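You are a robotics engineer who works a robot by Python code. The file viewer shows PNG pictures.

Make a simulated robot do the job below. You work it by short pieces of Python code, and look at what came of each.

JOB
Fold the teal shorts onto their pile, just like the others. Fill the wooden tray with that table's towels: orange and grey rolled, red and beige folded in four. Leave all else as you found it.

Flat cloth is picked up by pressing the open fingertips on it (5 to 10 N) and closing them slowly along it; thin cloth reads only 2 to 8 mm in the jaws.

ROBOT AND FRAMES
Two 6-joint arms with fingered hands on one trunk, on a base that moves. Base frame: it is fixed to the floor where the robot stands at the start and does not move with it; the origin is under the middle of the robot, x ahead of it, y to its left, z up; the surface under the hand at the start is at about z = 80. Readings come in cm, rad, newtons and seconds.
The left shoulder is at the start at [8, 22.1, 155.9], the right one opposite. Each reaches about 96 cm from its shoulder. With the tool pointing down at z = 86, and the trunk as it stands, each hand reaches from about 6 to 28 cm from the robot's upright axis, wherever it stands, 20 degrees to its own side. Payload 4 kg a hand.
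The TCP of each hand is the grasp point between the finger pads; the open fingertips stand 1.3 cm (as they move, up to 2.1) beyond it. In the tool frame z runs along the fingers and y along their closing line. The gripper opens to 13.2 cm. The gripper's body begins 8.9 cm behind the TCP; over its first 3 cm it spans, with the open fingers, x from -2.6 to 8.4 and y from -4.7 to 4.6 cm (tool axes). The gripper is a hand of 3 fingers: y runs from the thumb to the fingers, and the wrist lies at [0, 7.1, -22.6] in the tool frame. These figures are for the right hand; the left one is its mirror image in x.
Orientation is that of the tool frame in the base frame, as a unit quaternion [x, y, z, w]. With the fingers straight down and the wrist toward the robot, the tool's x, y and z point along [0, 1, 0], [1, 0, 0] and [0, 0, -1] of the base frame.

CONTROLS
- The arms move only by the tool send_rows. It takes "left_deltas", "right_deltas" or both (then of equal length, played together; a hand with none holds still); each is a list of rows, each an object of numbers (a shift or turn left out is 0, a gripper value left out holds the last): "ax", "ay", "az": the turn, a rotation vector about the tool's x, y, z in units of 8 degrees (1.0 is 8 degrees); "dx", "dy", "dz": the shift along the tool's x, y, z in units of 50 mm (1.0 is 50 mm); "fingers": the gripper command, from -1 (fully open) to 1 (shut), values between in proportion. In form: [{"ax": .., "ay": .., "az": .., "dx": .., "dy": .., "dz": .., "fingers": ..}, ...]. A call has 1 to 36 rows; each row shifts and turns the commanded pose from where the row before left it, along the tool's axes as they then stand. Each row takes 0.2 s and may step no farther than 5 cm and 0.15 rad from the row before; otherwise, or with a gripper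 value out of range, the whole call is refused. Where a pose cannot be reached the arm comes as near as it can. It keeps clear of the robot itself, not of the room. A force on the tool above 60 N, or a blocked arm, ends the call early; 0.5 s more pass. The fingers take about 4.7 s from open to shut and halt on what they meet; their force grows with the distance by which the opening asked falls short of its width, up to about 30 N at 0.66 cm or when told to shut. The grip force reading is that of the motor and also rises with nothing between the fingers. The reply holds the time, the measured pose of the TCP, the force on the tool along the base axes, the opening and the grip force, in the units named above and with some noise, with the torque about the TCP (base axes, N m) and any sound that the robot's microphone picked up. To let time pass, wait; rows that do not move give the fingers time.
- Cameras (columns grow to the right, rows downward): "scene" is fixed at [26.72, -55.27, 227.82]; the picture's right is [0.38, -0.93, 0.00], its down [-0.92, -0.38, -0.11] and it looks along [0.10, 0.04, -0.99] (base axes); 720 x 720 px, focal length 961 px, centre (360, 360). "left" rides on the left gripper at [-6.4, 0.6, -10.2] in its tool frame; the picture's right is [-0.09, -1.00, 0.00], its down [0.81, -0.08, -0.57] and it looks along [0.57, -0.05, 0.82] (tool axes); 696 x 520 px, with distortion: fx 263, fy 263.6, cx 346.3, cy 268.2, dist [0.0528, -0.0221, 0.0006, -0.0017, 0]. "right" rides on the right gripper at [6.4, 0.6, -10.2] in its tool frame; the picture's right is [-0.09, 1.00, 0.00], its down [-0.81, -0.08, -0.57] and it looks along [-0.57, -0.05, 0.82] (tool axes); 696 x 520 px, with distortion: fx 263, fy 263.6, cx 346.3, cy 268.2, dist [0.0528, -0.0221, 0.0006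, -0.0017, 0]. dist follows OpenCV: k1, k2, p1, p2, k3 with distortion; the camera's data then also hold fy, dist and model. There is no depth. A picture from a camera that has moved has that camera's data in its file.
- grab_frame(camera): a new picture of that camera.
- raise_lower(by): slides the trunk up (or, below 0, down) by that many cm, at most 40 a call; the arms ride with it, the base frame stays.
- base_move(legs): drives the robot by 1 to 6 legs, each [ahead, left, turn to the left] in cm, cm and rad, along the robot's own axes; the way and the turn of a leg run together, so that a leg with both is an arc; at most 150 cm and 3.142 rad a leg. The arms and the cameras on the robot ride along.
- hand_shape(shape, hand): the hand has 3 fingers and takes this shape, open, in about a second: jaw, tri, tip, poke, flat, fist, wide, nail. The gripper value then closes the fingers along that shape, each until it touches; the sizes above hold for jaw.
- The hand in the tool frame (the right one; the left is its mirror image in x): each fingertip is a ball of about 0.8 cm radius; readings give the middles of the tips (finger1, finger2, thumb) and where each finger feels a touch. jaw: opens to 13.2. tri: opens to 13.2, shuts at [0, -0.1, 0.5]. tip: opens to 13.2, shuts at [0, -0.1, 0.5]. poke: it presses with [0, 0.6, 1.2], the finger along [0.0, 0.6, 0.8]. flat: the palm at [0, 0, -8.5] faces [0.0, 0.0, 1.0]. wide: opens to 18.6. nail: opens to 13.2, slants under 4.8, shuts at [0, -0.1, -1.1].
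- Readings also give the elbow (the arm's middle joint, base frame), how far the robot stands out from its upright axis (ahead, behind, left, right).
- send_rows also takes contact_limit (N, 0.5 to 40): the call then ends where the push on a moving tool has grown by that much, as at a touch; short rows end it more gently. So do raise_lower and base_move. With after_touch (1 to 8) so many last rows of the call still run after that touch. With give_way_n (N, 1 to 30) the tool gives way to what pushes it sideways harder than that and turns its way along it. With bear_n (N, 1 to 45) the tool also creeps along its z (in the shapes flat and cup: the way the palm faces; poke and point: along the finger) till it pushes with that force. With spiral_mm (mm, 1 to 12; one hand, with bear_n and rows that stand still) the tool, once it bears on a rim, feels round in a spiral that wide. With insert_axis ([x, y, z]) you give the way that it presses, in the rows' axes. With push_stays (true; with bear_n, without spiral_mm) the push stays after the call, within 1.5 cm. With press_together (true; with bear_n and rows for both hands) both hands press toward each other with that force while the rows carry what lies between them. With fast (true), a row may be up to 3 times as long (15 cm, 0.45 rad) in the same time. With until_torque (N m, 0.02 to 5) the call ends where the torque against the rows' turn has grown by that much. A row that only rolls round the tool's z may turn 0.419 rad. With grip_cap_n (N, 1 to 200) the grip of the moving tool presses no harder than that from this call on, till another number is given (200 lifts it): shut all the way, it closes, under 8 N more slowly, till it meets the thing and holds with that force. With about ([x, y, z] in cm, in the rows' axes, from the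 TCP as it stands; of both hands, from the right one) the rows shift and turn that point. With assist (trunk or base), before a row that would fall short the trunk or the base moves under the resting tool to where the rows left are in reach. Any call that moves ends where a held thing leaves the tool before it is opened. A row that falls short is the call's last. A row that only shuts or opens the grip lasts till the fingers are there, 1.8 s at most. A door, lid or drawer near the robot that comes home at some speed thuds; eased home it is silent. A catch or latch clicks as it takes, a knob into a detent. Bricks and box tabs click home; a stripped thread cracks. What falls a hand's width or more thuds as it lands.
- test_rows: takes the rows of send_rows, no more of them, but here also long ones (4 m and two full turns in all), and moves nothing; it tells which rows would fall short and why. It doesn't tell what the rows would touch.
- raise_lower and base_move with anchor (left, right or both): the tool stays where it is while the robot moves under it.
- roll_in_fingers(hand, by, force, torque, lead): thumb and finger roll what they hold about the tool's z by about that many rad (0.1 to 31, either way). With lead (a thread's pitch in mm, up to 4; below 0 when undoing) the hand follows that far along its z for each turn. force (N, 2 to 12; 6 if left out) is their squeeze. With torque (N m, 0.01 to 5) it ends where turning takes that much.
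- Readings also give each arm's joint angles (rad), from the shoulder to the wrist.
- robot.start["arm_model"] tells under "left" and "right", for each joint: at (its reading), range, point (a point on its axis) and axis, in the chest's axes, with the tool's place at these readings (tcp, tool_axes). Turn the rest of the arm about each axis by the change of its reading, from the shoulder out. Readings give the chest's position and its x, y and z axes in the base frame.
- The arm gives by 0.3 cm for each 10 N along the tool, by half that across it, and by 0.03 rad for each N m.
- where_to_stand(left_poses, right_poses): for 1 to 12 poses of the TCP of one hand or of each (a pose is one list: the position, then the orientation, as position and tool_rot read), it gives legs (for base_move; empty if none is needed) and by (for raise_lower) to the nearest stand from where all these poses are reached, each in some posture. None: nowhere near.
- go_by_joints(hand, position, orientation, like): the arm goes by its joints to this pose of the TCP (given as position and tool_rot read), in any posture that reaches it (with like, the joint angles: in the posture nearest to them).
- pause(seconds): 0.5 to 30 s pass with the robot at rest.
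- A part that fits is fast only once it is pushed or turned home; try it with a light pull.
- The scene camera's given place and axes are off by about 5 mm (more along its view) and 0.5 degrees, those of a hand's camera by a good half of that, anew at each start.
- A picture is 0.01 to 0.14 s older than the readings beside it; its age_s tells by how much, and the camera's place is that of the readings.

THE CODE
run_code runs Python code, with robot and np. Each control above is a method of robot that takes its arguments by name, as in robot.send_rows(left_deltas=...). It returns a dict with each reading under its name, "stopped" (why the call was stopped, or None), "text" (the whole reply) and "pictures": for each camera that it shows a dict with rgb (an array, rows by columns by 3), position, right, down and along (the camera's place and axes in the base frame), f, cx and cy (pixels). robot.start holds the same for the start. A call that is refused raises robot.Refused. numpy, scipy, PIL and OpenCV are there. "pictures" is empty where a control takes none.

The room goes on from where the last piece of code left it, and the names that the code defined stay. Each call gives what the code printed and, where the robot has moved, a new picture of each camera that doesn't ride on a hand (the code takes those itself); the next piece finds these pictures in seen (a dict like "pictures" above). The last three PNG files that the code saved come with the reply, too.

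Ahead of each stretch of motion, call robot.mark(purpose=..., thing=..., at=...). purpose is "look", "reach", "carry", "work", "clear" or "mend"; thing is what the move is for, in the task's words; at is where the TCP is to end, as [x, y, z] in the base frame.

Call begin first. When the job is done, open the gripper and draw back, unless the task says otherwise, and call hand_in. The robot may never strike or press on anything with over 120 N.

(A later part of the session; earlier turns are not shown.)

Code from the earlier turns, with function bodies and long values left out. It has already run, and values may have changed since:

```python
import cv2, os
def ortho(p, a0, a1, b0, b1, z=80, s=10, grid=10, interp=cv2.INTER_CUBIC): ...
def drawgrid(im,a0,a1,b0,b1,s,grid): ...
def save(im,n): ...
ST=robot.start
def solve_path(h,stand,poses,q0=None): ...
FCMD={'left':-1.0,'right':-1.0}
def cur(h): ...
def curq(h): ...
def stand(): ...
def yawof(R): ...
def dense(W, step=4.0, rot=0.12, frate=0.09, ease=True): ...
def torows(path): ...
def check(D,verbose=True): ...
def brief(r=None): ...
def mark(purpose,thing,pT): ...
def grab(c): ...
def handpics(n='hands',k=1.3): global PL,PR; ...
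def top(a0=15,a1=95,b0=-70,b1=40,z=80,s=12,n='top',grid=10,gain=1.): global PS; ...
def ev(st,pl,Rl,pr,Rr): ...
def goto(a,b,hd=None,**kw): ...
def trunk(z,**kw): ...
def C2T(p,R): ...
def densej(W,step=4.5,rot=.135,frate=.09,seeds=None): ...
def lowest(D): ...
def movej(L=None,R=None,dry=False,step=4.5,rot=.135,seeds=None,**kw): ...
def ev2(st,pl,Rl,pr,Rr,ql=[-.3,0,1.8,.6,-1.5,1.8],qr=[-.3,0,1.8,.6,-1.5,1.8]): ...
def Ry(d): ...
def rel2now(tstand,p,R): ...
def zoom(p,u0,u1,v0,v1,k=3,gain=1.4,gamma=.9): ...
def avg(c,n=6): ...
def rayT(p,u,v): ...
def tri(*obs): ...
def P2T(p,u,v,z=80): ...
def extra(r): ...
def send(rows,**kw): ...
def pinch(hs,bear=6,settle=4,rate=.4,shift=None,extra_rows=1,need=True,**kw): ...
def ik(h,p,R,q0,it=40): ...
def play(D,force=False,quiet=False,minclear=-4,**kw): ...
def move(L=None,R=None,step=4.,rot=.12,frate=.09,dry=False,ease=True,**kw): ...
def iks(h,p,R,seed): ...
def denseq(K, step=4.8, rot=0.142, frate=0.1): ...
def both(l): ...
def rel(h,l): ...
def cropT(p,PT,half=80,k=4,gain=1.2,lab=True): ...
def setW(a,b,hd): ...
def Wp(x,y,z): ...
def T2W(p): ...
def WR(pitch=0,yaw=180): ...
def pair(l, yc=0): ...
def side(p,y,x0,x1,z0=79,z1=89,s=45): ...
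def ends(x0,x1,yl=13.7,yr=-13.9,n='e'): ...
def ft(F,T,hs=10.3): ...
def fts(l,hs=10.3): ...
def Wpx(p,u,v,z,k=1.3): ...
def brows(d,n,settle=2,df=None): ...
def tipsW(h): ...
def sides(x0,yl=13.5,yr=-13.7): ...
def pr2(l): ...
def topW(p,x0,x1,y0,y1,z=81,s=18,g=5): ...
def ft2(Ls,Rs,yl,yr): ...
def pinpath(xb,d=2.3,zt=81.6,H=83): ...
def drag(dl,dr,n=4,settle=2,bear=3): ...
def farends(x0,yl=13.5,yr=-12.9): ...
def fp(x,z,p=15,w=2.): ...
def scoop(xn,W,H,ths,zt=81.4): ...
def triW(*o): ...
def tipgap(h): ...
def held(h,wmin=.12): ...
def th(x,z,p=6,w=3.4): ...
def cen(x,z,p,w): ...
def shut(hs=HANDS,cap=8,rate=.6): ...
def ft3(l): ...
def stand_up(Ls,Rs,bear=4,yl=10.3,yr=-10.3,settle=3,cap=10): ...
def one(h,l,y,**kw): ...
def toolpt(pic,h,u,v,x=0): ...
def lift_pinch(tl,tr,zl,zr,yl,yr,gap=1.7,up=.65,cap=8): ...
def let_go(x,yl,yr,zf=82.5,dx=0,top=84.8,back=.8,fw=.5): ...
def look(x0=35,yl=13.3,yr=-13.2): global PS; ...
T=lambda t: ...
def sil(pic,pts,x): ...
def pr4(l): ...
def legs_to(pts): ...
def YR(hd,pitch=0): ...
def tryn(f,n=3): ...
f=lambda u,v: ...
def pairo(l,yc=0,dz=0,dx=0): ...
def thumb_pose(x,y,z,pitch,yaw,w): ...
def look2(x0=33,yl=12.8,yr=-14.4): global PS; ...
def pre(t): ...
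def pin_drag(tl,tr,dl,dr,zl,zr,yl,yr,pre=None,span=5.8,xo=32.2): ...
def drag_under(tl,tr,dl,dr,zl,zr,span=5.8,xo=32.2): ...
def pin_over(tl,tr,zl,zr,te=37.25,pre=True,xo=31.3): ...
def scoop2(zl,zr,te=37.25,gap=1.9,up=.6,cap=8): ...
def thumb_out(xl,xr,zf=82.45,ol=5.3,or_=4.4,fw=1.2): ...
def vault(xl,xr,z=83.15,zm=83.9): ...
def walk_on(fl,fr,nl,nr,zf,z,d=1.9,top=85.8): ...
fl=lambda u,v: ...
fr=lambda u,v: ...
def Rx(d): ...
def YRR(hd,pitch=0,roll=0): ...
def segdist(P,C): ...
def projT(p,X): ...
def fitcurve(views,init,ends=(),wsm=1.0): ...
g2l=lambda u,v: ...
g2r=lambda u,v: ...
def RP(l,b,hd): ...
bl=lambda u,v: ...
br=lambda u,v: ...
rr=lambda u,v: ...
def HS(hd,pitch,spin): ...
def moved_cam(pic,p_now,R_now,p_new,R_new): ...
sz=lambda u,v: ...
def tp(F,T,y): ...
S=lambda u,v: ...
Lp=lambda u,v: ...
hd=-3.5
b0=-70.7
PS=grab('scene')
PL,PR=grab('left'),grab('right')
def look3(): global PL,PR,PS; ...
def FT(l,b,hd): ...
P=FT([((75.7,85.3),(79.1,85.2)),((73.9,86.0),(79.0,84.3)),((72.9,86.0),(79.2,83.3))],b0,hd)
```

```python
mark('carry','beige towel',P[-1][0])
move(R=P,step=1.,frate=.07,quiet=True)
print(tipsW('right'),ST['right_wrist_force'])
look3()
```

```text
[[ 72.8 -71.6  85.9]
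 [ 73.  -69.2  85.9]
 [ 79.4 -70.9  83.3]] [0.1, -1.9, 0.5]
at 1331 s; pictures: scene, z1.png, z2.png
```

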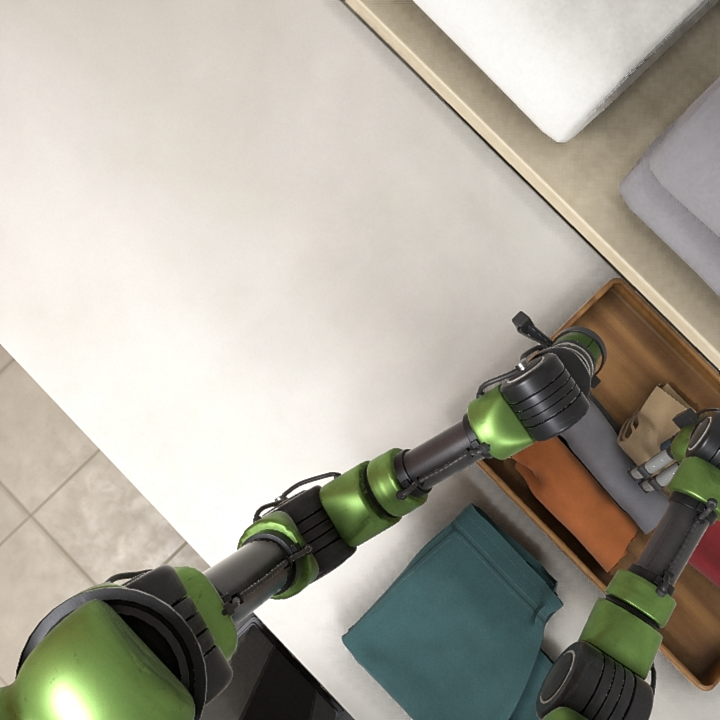

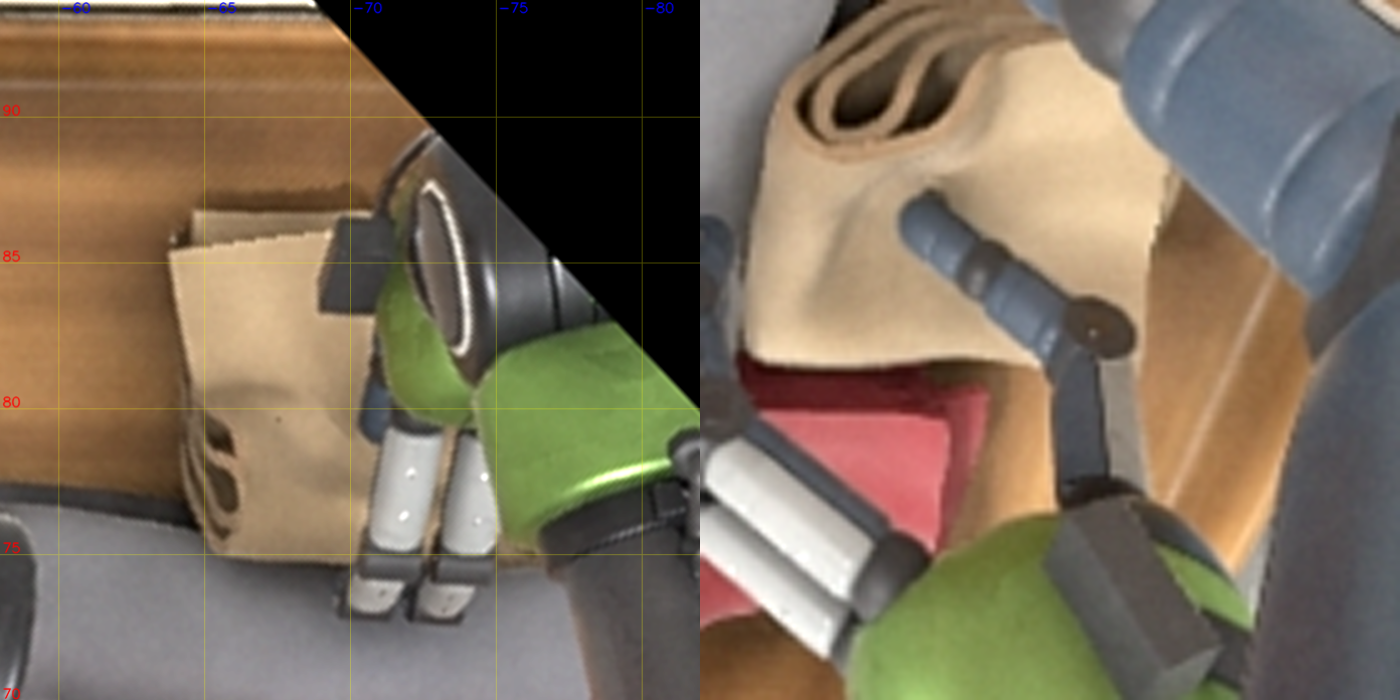

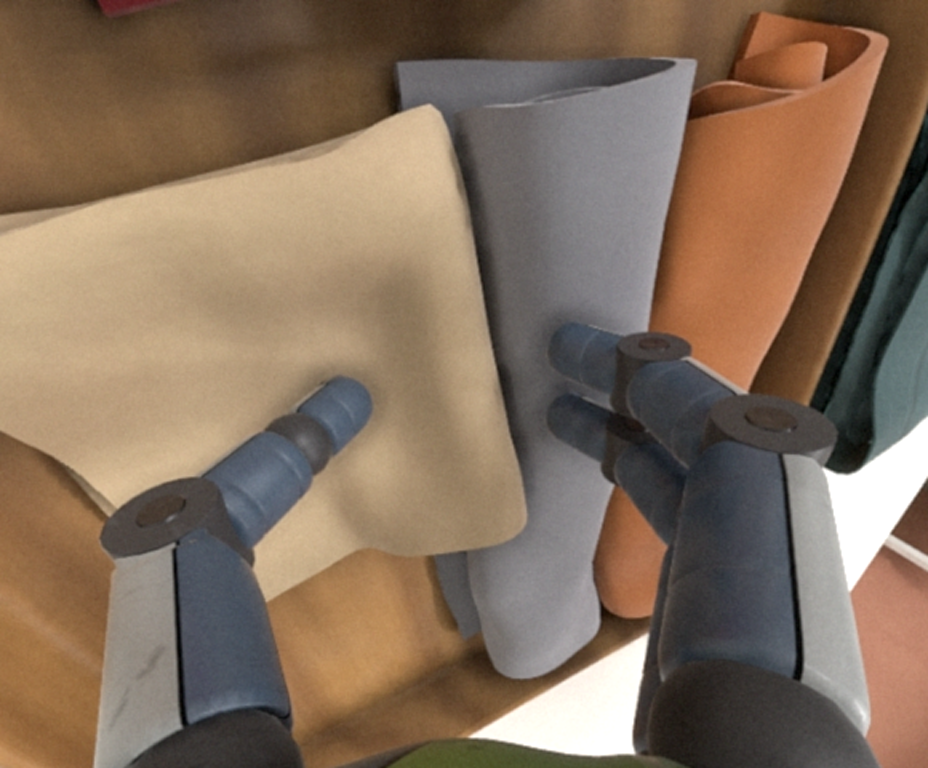

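```python
mark('work','beige towel',[83.9,b0,83.5])
move(R=FT([((75.0,86.4),(81.0,85.2)),((78.0,85.2),(83.4,85.1)),((78.3,83.6),(83.6,83.6))],b0,hd),step=1.5,quiet=True)
p,R=cur('right')
rows=[dict(fingers=FCMD['right'])]*5+torows(dense({'right':[(p+np.array([3.0,0,0]),R)]},.7,.12,.09,True)['right'])
print(robot.test_rows(right_deltas=rows)['text'].split('\n')[0])
r=send({'right':rows},bear_n=5); brief(r); print(tipsW('right'))
look3()
```

```text
every row is in reach
L [ 72.3 -49.5  99. ] yaw 180 z [ 0.01  0.   -1.  ] w 3.55 g 0.1 F [ 0.5 -0.7 -0.1] tipz [98.5 98.6 98.6]
R [ 83.9 -70.7  83.9] yaw 176 z [-0. -0. -1.] w 3.71 g 0.1 F [-1.9  0.2  3.3] tipz [83.4 83.4 83.6]
t 1335.9 stand [ 12.4 -61.3  -0.2 143.3] stopped: None
[[ 81.2 -71.6  83.4]
 [ 81.4 -69.3  83.4]
 [ 86.7 -70.8  83.6]]
at 1336 s; pictures: scene, z1.png, z2.png
```

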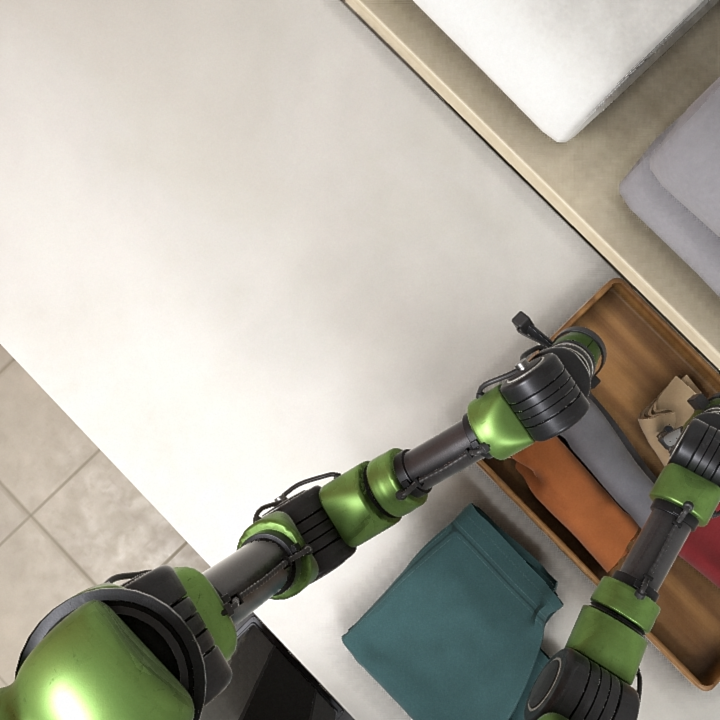

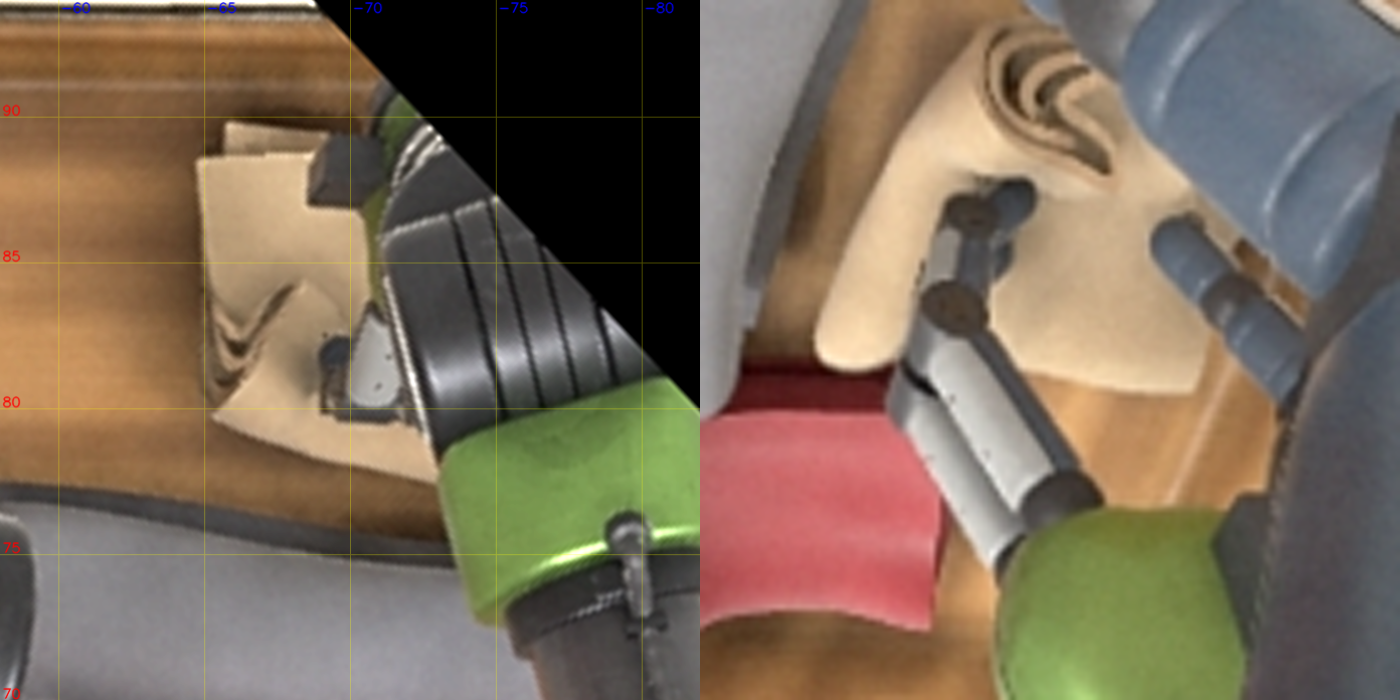

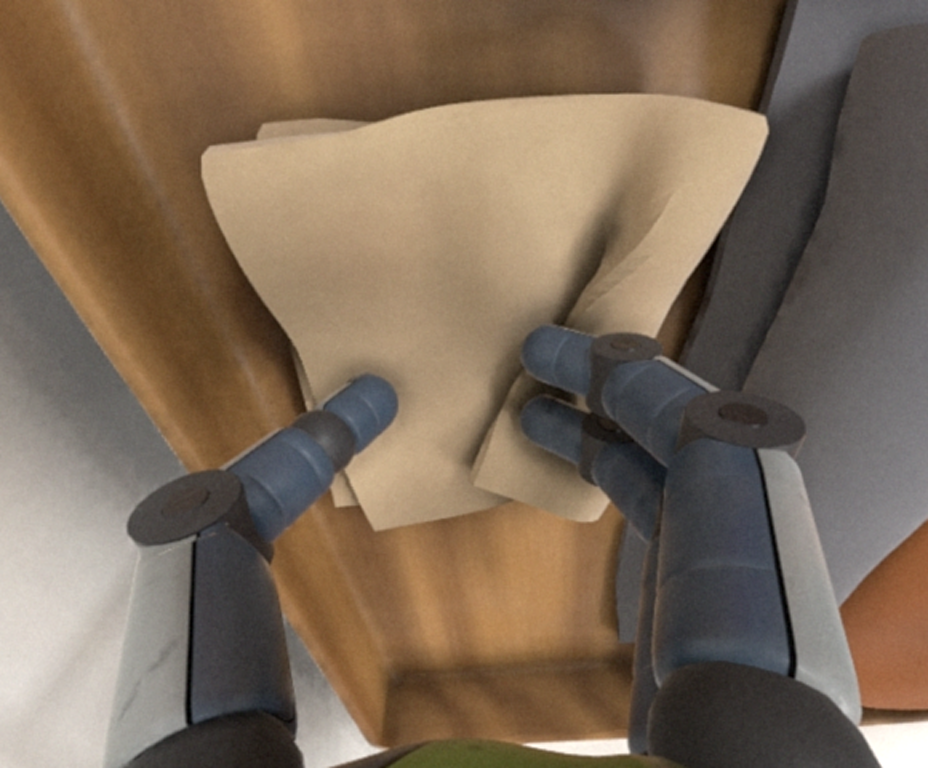

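```python
P=FT([((80.6,84.0),(86.65,83.3)),((79.2,84.4),(86.65,83.2)),((77.6,84.6),(86.65,83.2)),((76.6,85.2),(86.65,83.2))],b0,hd)
mark('mend','beige towel',P[-1][0])
move(R=P,step=.7,frate=.06)
print(tipsW('right'))
look3()
```

```text
15 rows {'right': 'err 0.01@0 marg 0.19 jump 0.08 zlink 107 q [-0.21, 0.68, 0.75, -0.16, -0.95, -2.81]'} clear 9.7@0
L [ 72.3 -49.6  99. ] yaw 180 z [ 0.01  0.   -1.  ] w 3.55 g 0.1 F [ 0.4 -0.6 -0.1] tipz [98.5 98.6 98.6]
R [ 81.7 -70.7  84.6] yaw 177 z [-0.19  0.01 -0.98] w 8.7 g 0.1 F [ 0.4 -0.5  0.8] tipz [85.  85.  83.2]
t 1340.0 stand [ 12.4 -61.3  -0.2 143.3] stopped: None
[[ 76.6 -71.6  85. ]
 [ 76.7 -69.2  85. ]
 [ 86.7 -71.   83.2]]
at 1340 s; pictures: scene, z1.png, z2.png
```

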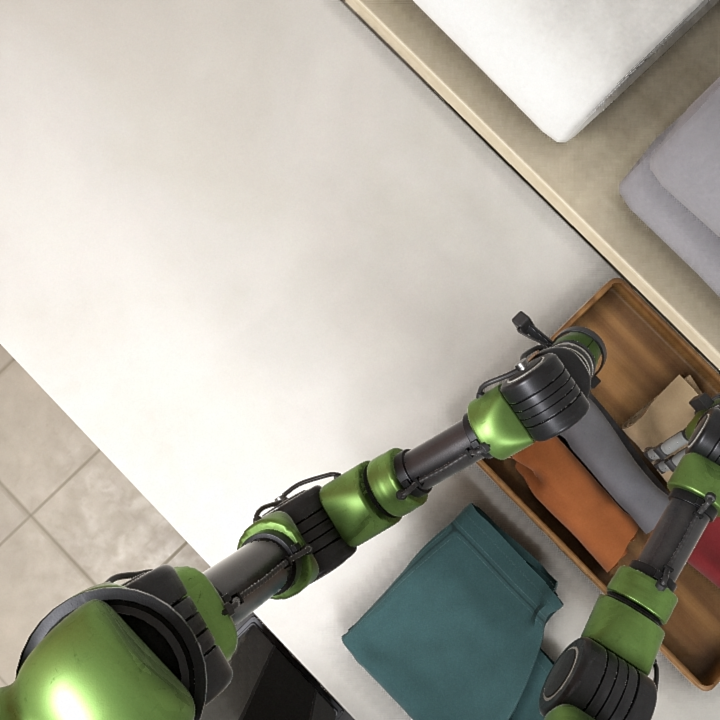

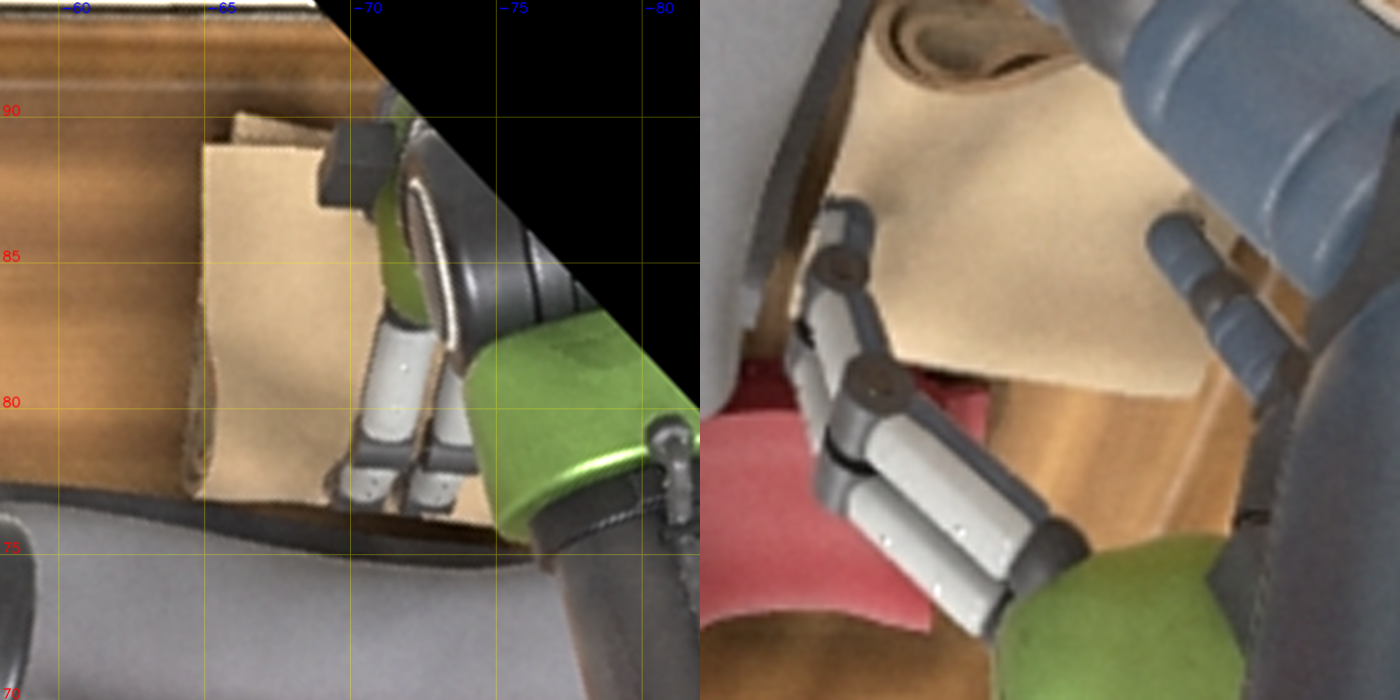

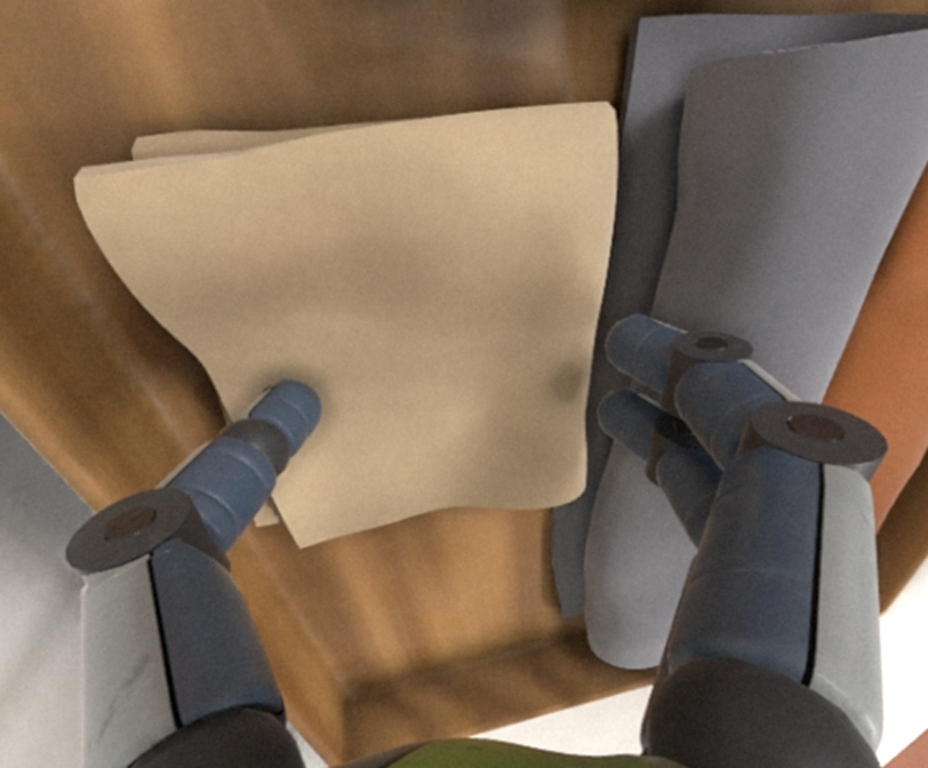

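```python
mark('clear','beige towel',[72,-74,102])
move(R=[(np.array([81.7,b0,88.5]),YR(hd,-9),8.7),(np.array([79,-71.5,95]),YR(hd,-3),10.5),(np.array([72,-74,102]),YR(-4,0),13.2)],step=[1.5,3,3.5])
handpics()
PS=grab('scene')
save(np.hstack([drawgrid(np.clip(ortho(p,55,95,-102,-44,z=82.5,s=15,grid=0)*1.2,0,255).astype(np.uint8),55,95,-102,-44,15,5) for p in (PL,PR)]),'z1')
```

```text
13 rows {'right': 'err 0.00@1 marg 0.09 jump 0.14 zlink 108 q [-0.22, 0.3, 1.86, -0.18, -1.48, -2.91]'} clear 10.1@4
L [ 72.3 -49.6  99. ] yaw 180 z [ 0.01  0.   -1.  ] w 3.55 g 0.1 F [ 0.3 -0.7 -0.1] tipz [98.5 98.6 98.6]
R [ 72.1 -74.  102. ] yaw 176 z [-0.  0. -1.] w 13.14 g 0.1 F [-0.   0.1  0.7] tipz [101.6 101.6 101.6]
t 1343.1 stand [ 12.4 -61.3  -0.2 143.3] stopped: None
at 1343 s; pictures: scene, hands.png, z1.png
```

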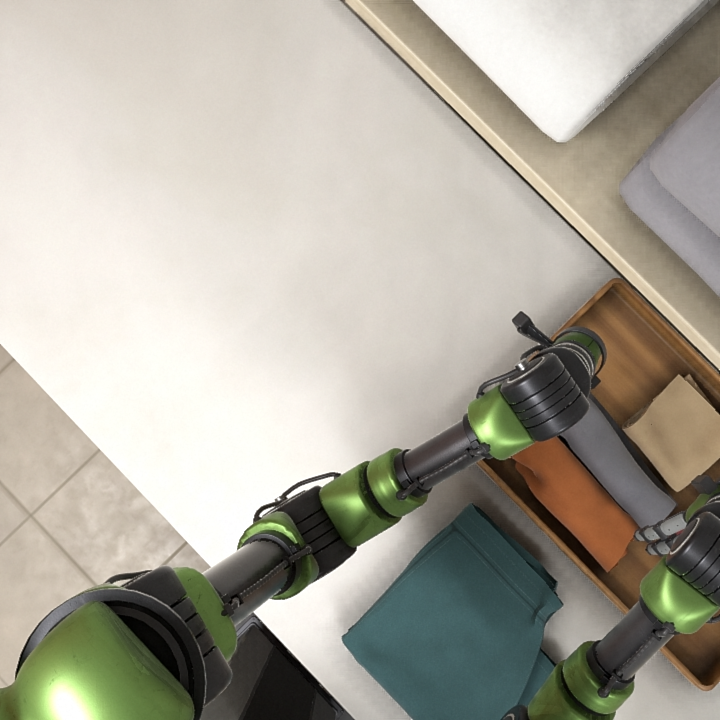

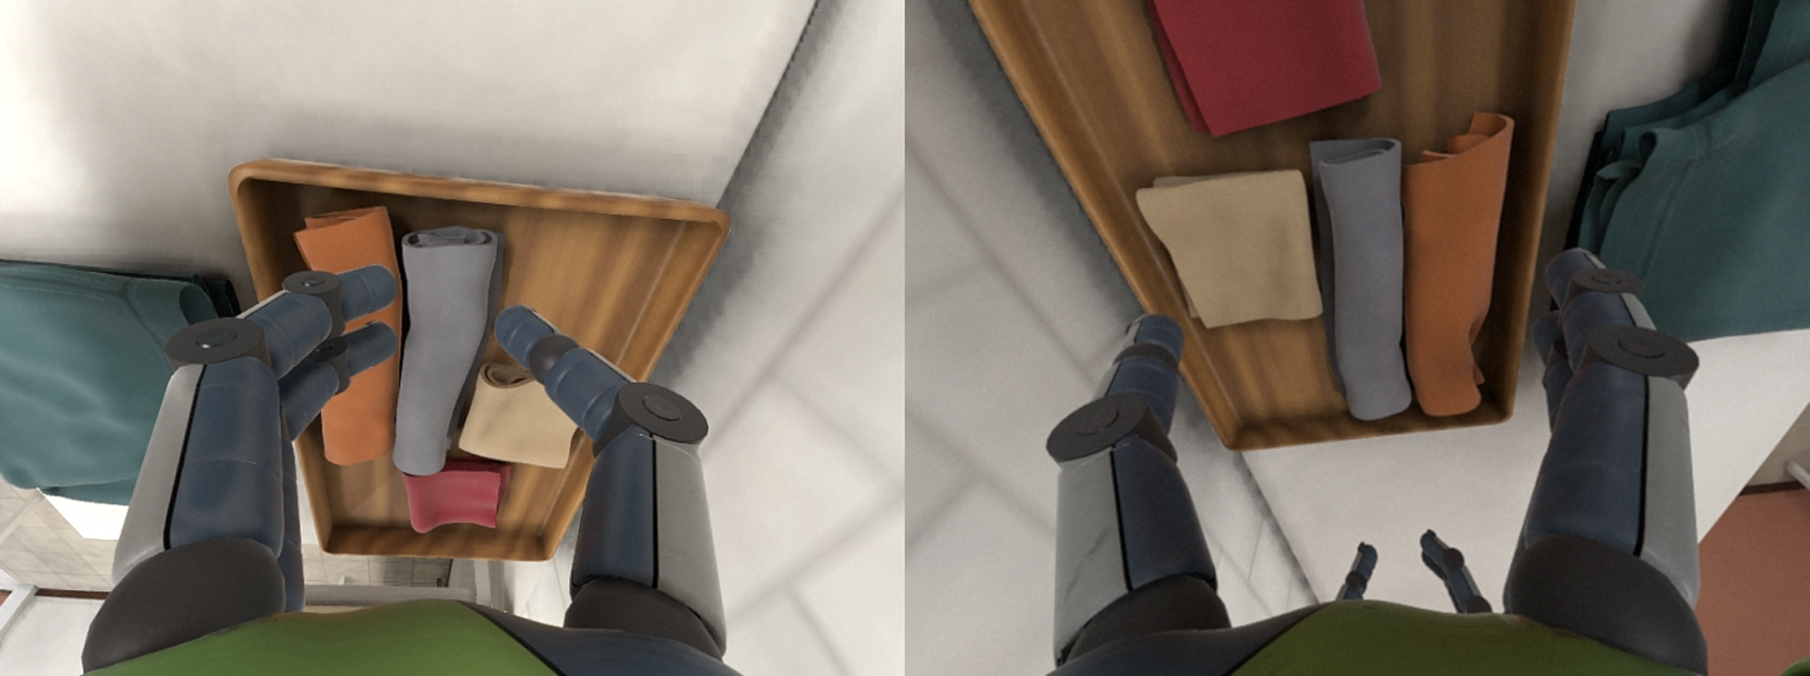

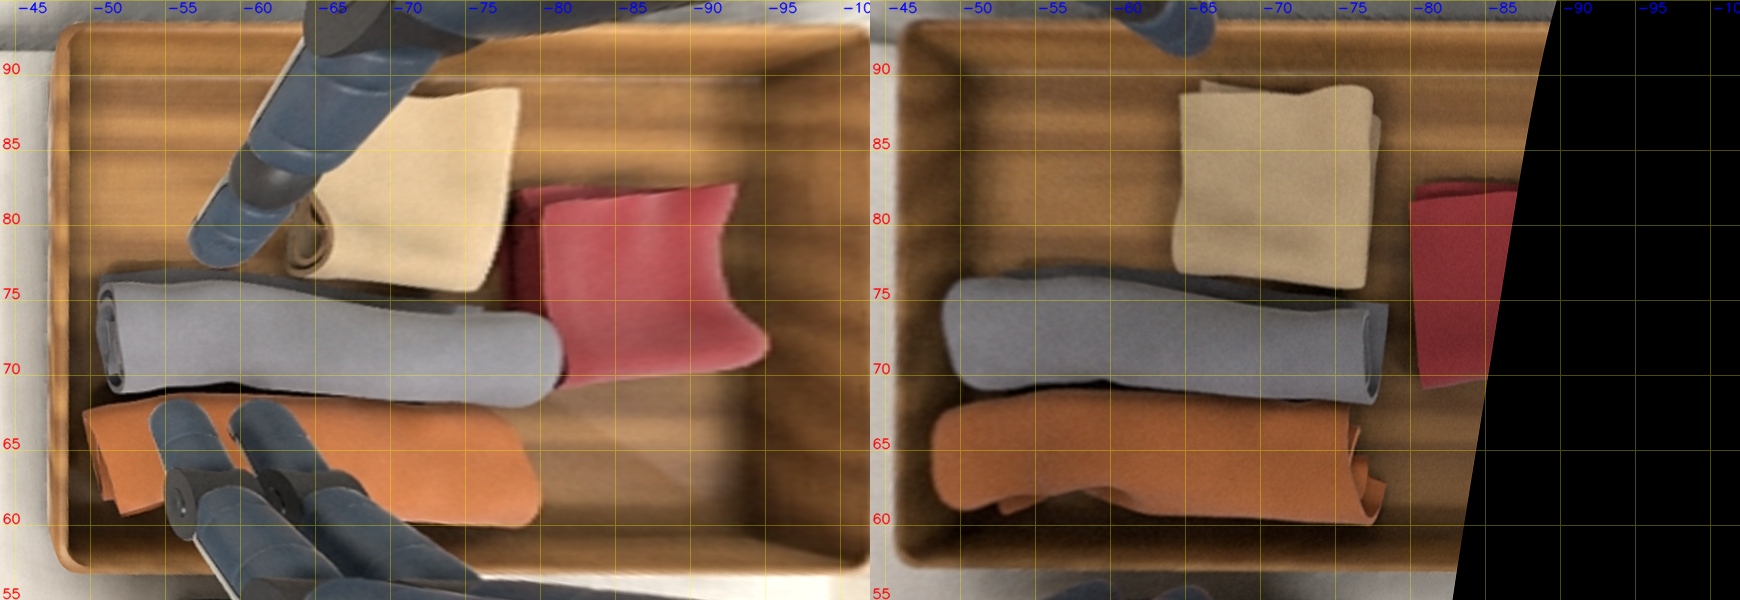

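```python
save(np.hstack([zoom(PL,330,470,250,390,k=5,gain=1.3),zoom(PL,220,400,140,280,k=5,gain=1.3)]),'z1')
save(zoom(PR,160,560,0,340,k=3,gain=1.5),'z2')
```

```text
at 1343 s; pictures: z1.png, z2.png
```

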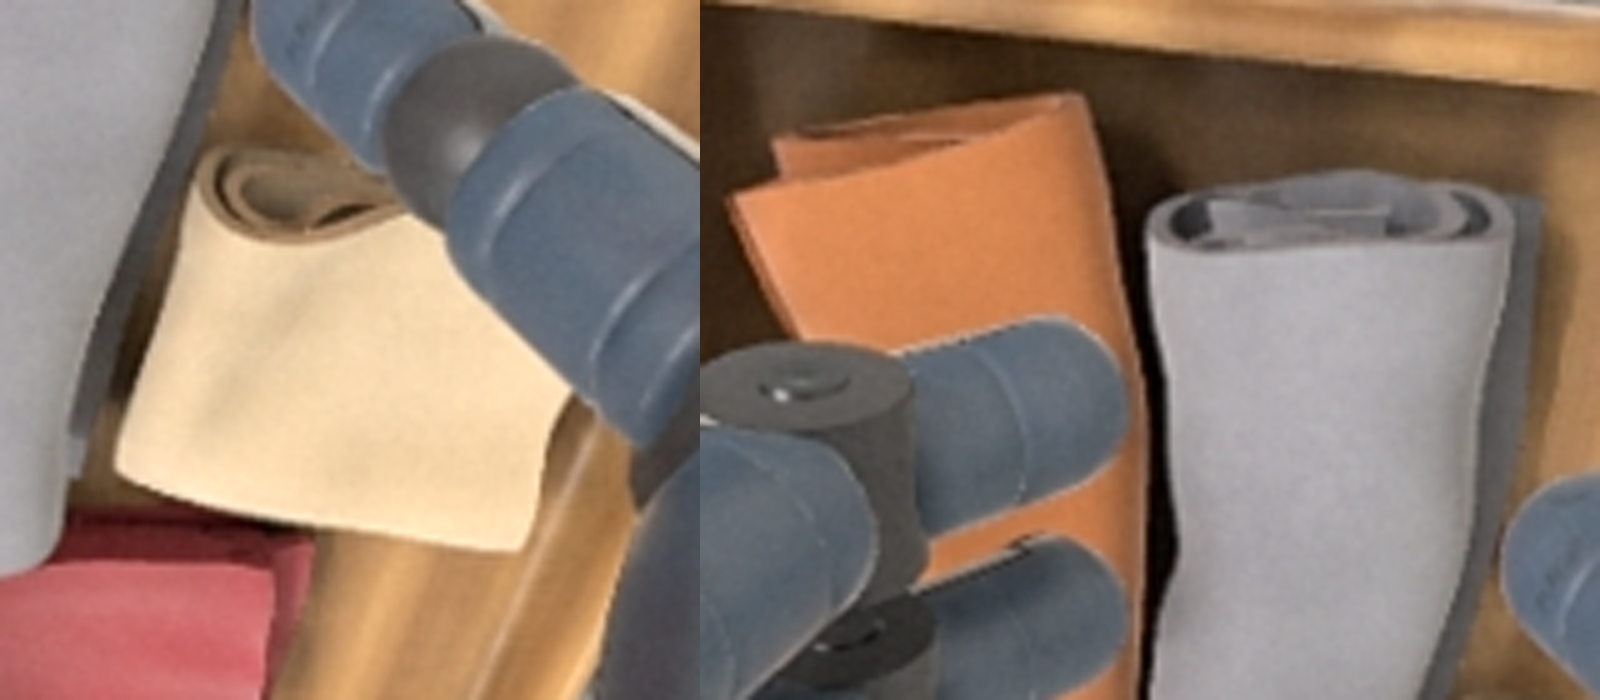

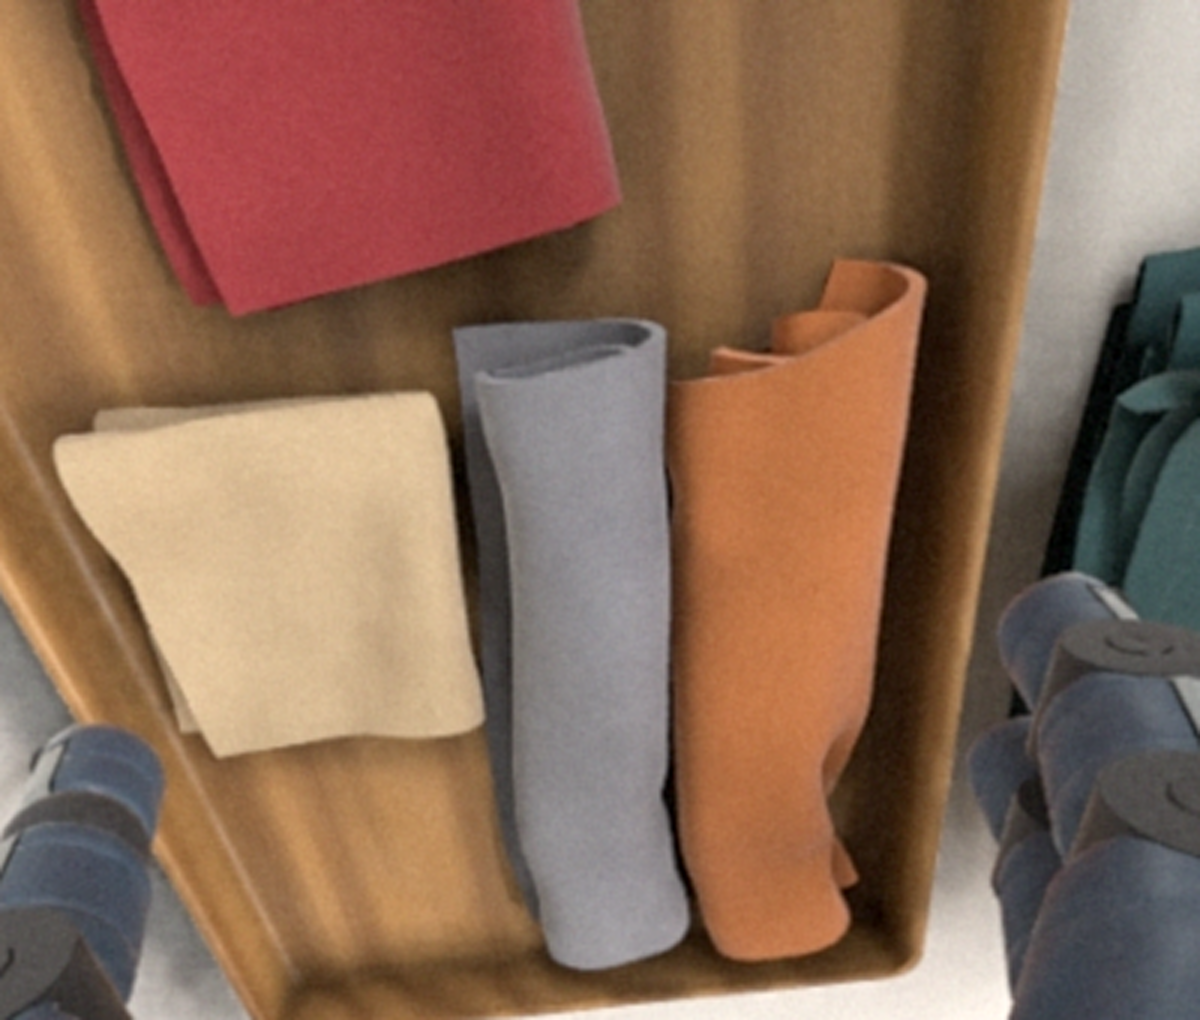

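```python
mark('clear','wooden tray',[25,-76,106])
pl,Rl=cur('left'); pr,Rr=cur('right')
move(L=[(np.array([58,-46,106]),YR(4,0),13.2)],R=[(np.array([58,-76,106]),YR(-4,0),13.2)],step=3,frate=.14)
handpics()
legs_to([(-28,-61.3,0)])
PS=grab('scene'); top(10,98,-105,5,z=82,s=9,n='top',grid=10)
save(np.hstack([robot.start['pictures']['scene']['rgb'],PS['rgb']]),'cmp')
```

```text
13 rows {'left': 'err 0.01@3 marg 0.07 jump 0.05 zlink 106 q [-0.24, 0.04, 2.36, -0.21, -1.72, -2.93]', 'right': 'err 0.01@3 marg 0.07 jump 0.05 zlink 106 q [-0.25, 0.04, 2.35, -0.2, -1.72, -2.93]'} clear 11.2@0
L [ 58. -46. 106.] yaw -176 z [-0.    0.01 -1.  ] w 13.07 g 0.0 F [ 0.9 -0.7 -0.5] tipz [105.5 105.5 105.7]
R [ 58. -76. 106.] yaw 176 z [-0. -0. -1.] w 13.14 g 0.1 F [-0.4 -0.5  1.2] tipz [105.5 105.5 105.5]
t 1346.1 stand [ 12.4 -61.3  -0.2 143.3] stopped: None
L [ 17.7 -45.7 106. ] yaw -176 z [-0.    0.01 -1.  ] w 13.07 g 0.0 F [0.8 0.  0.2] tipz [105.6 105.6 105.7]
R [ 17.9 -75.7 106. ] yaw 176 z [-0.  0. -1.] w 13.14 g 0.0 F [-0.3  0.3  1.6] tipz [105.5 105.5 105.6]
t 1349.5 stand [-28.  -60.8   0.  143.3] stopped: None
at 1350 s; pictures: scene, hands.png, top.png, cmp.png
```

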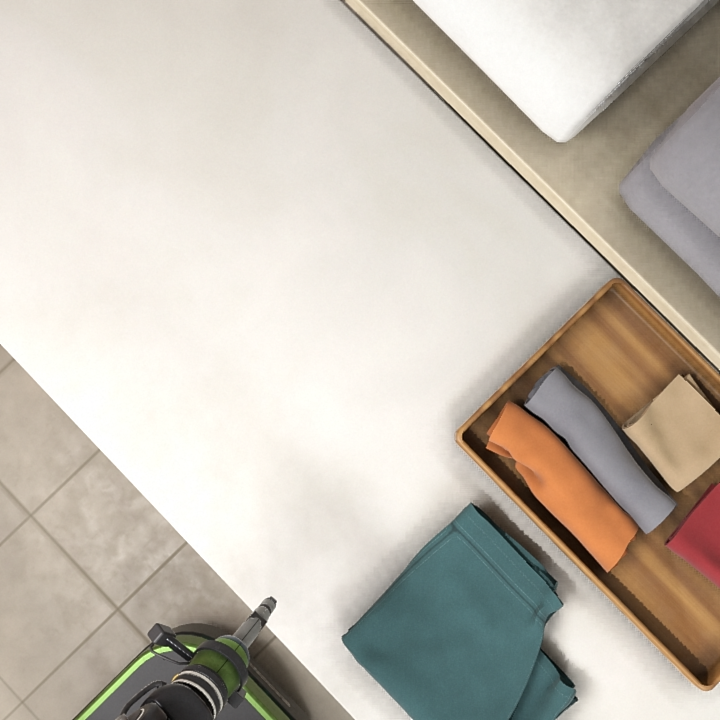

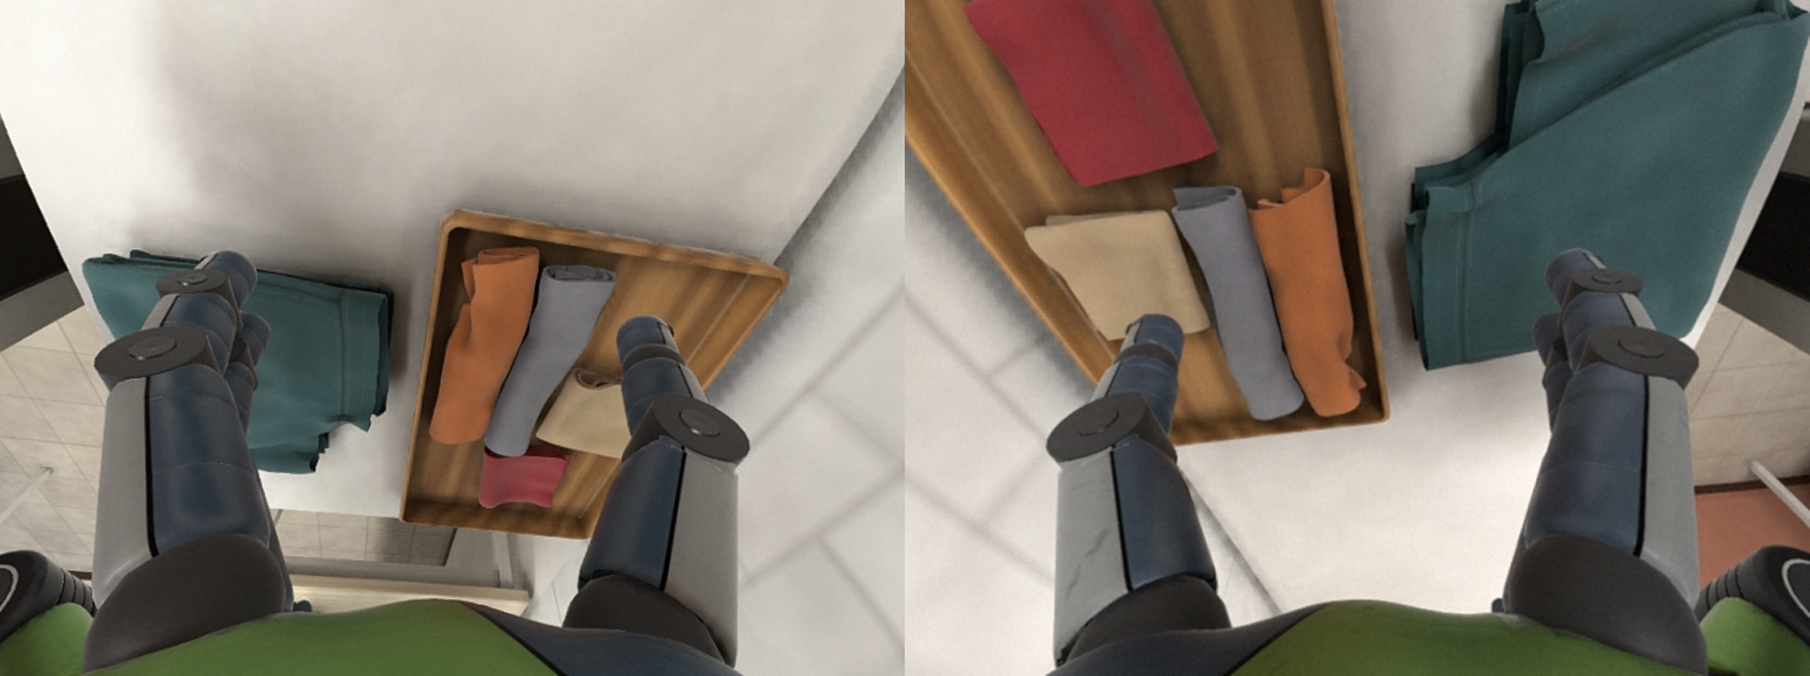

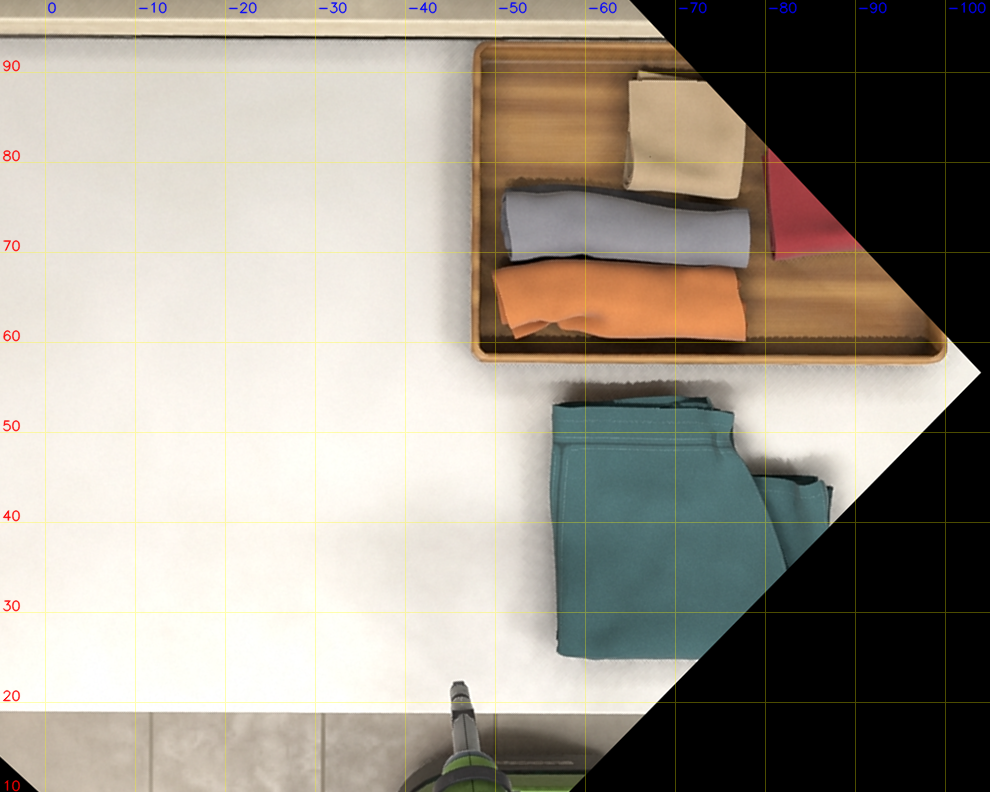

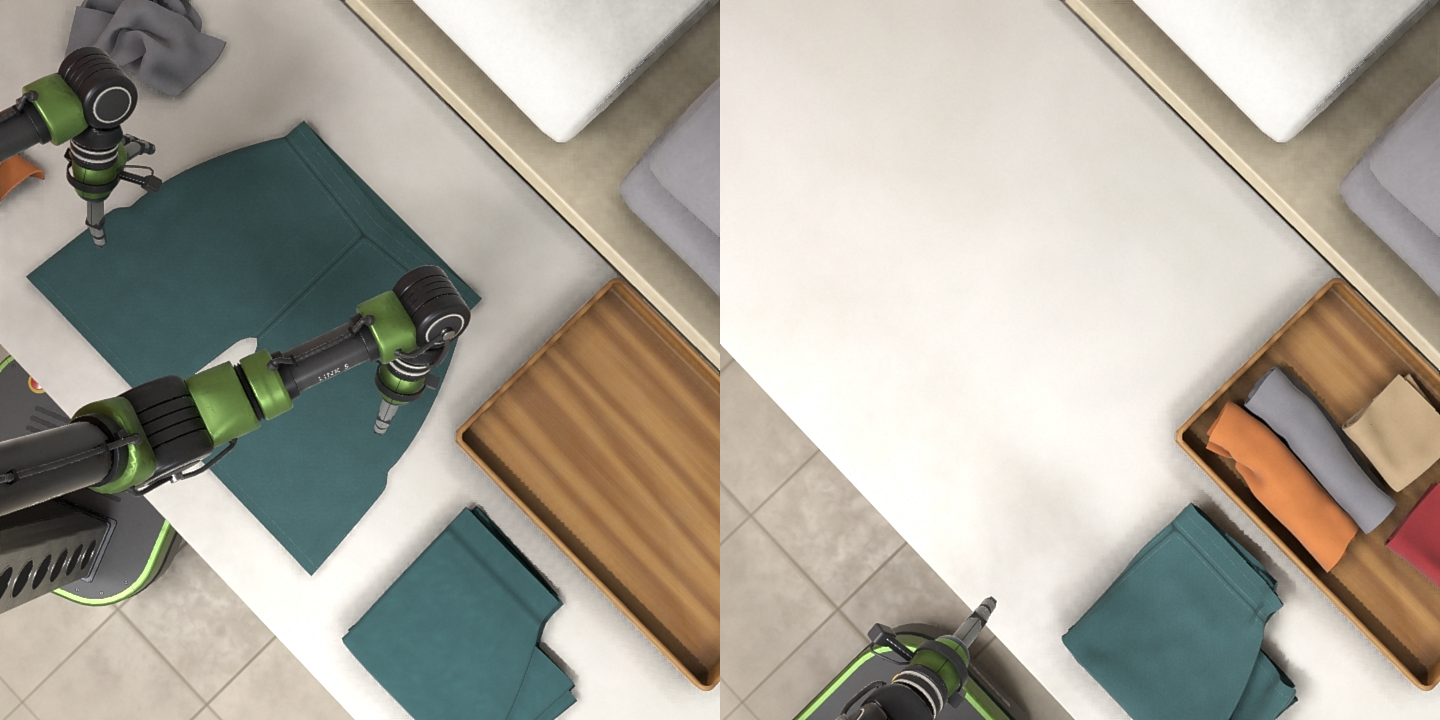

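```python
handpics()
```

```text
at 1350 s; pictures: hands.png
```

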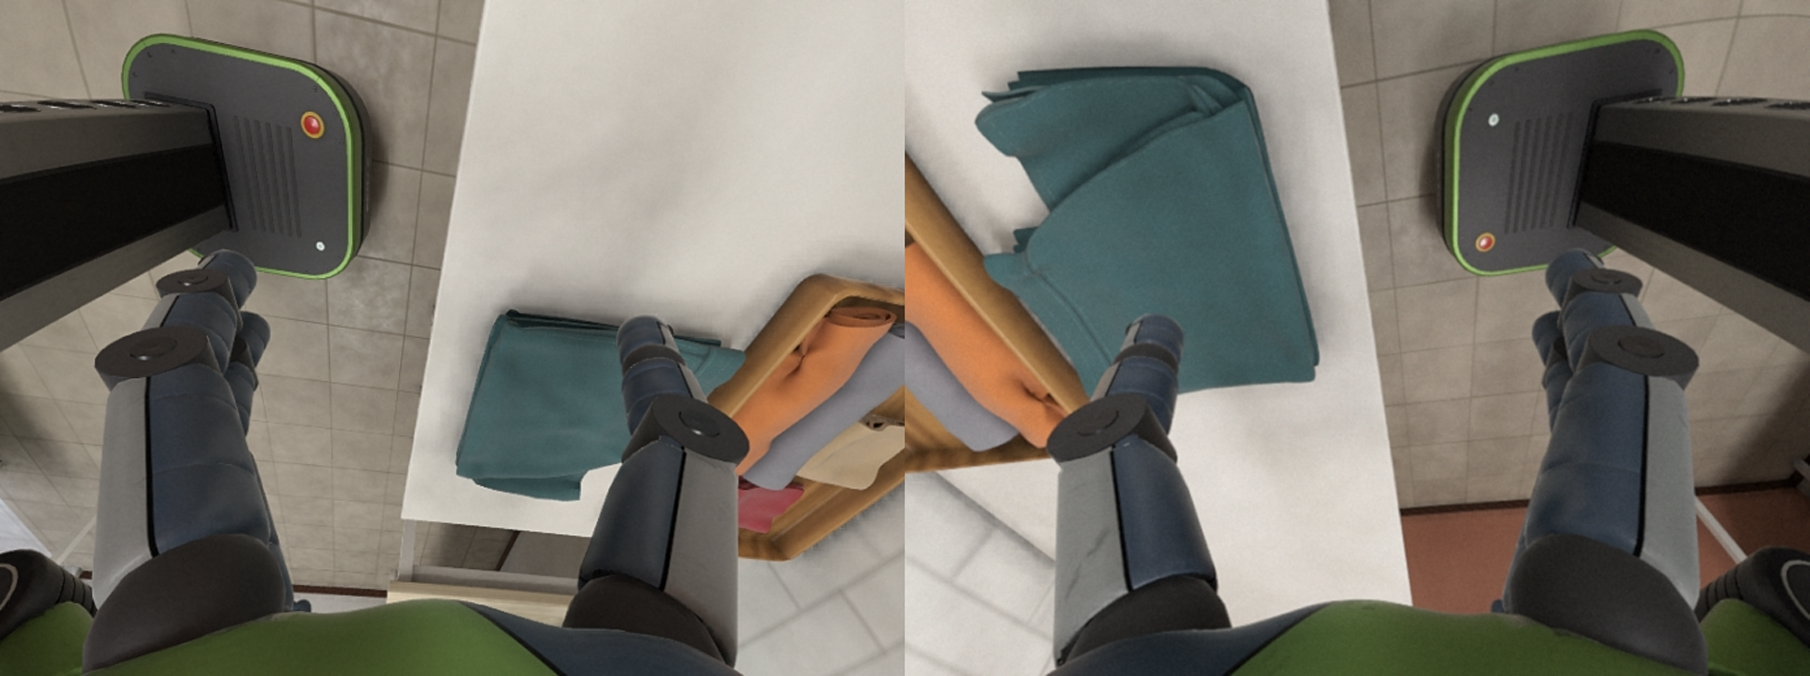

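Request:
hand_in()

```text
Handed in.
```

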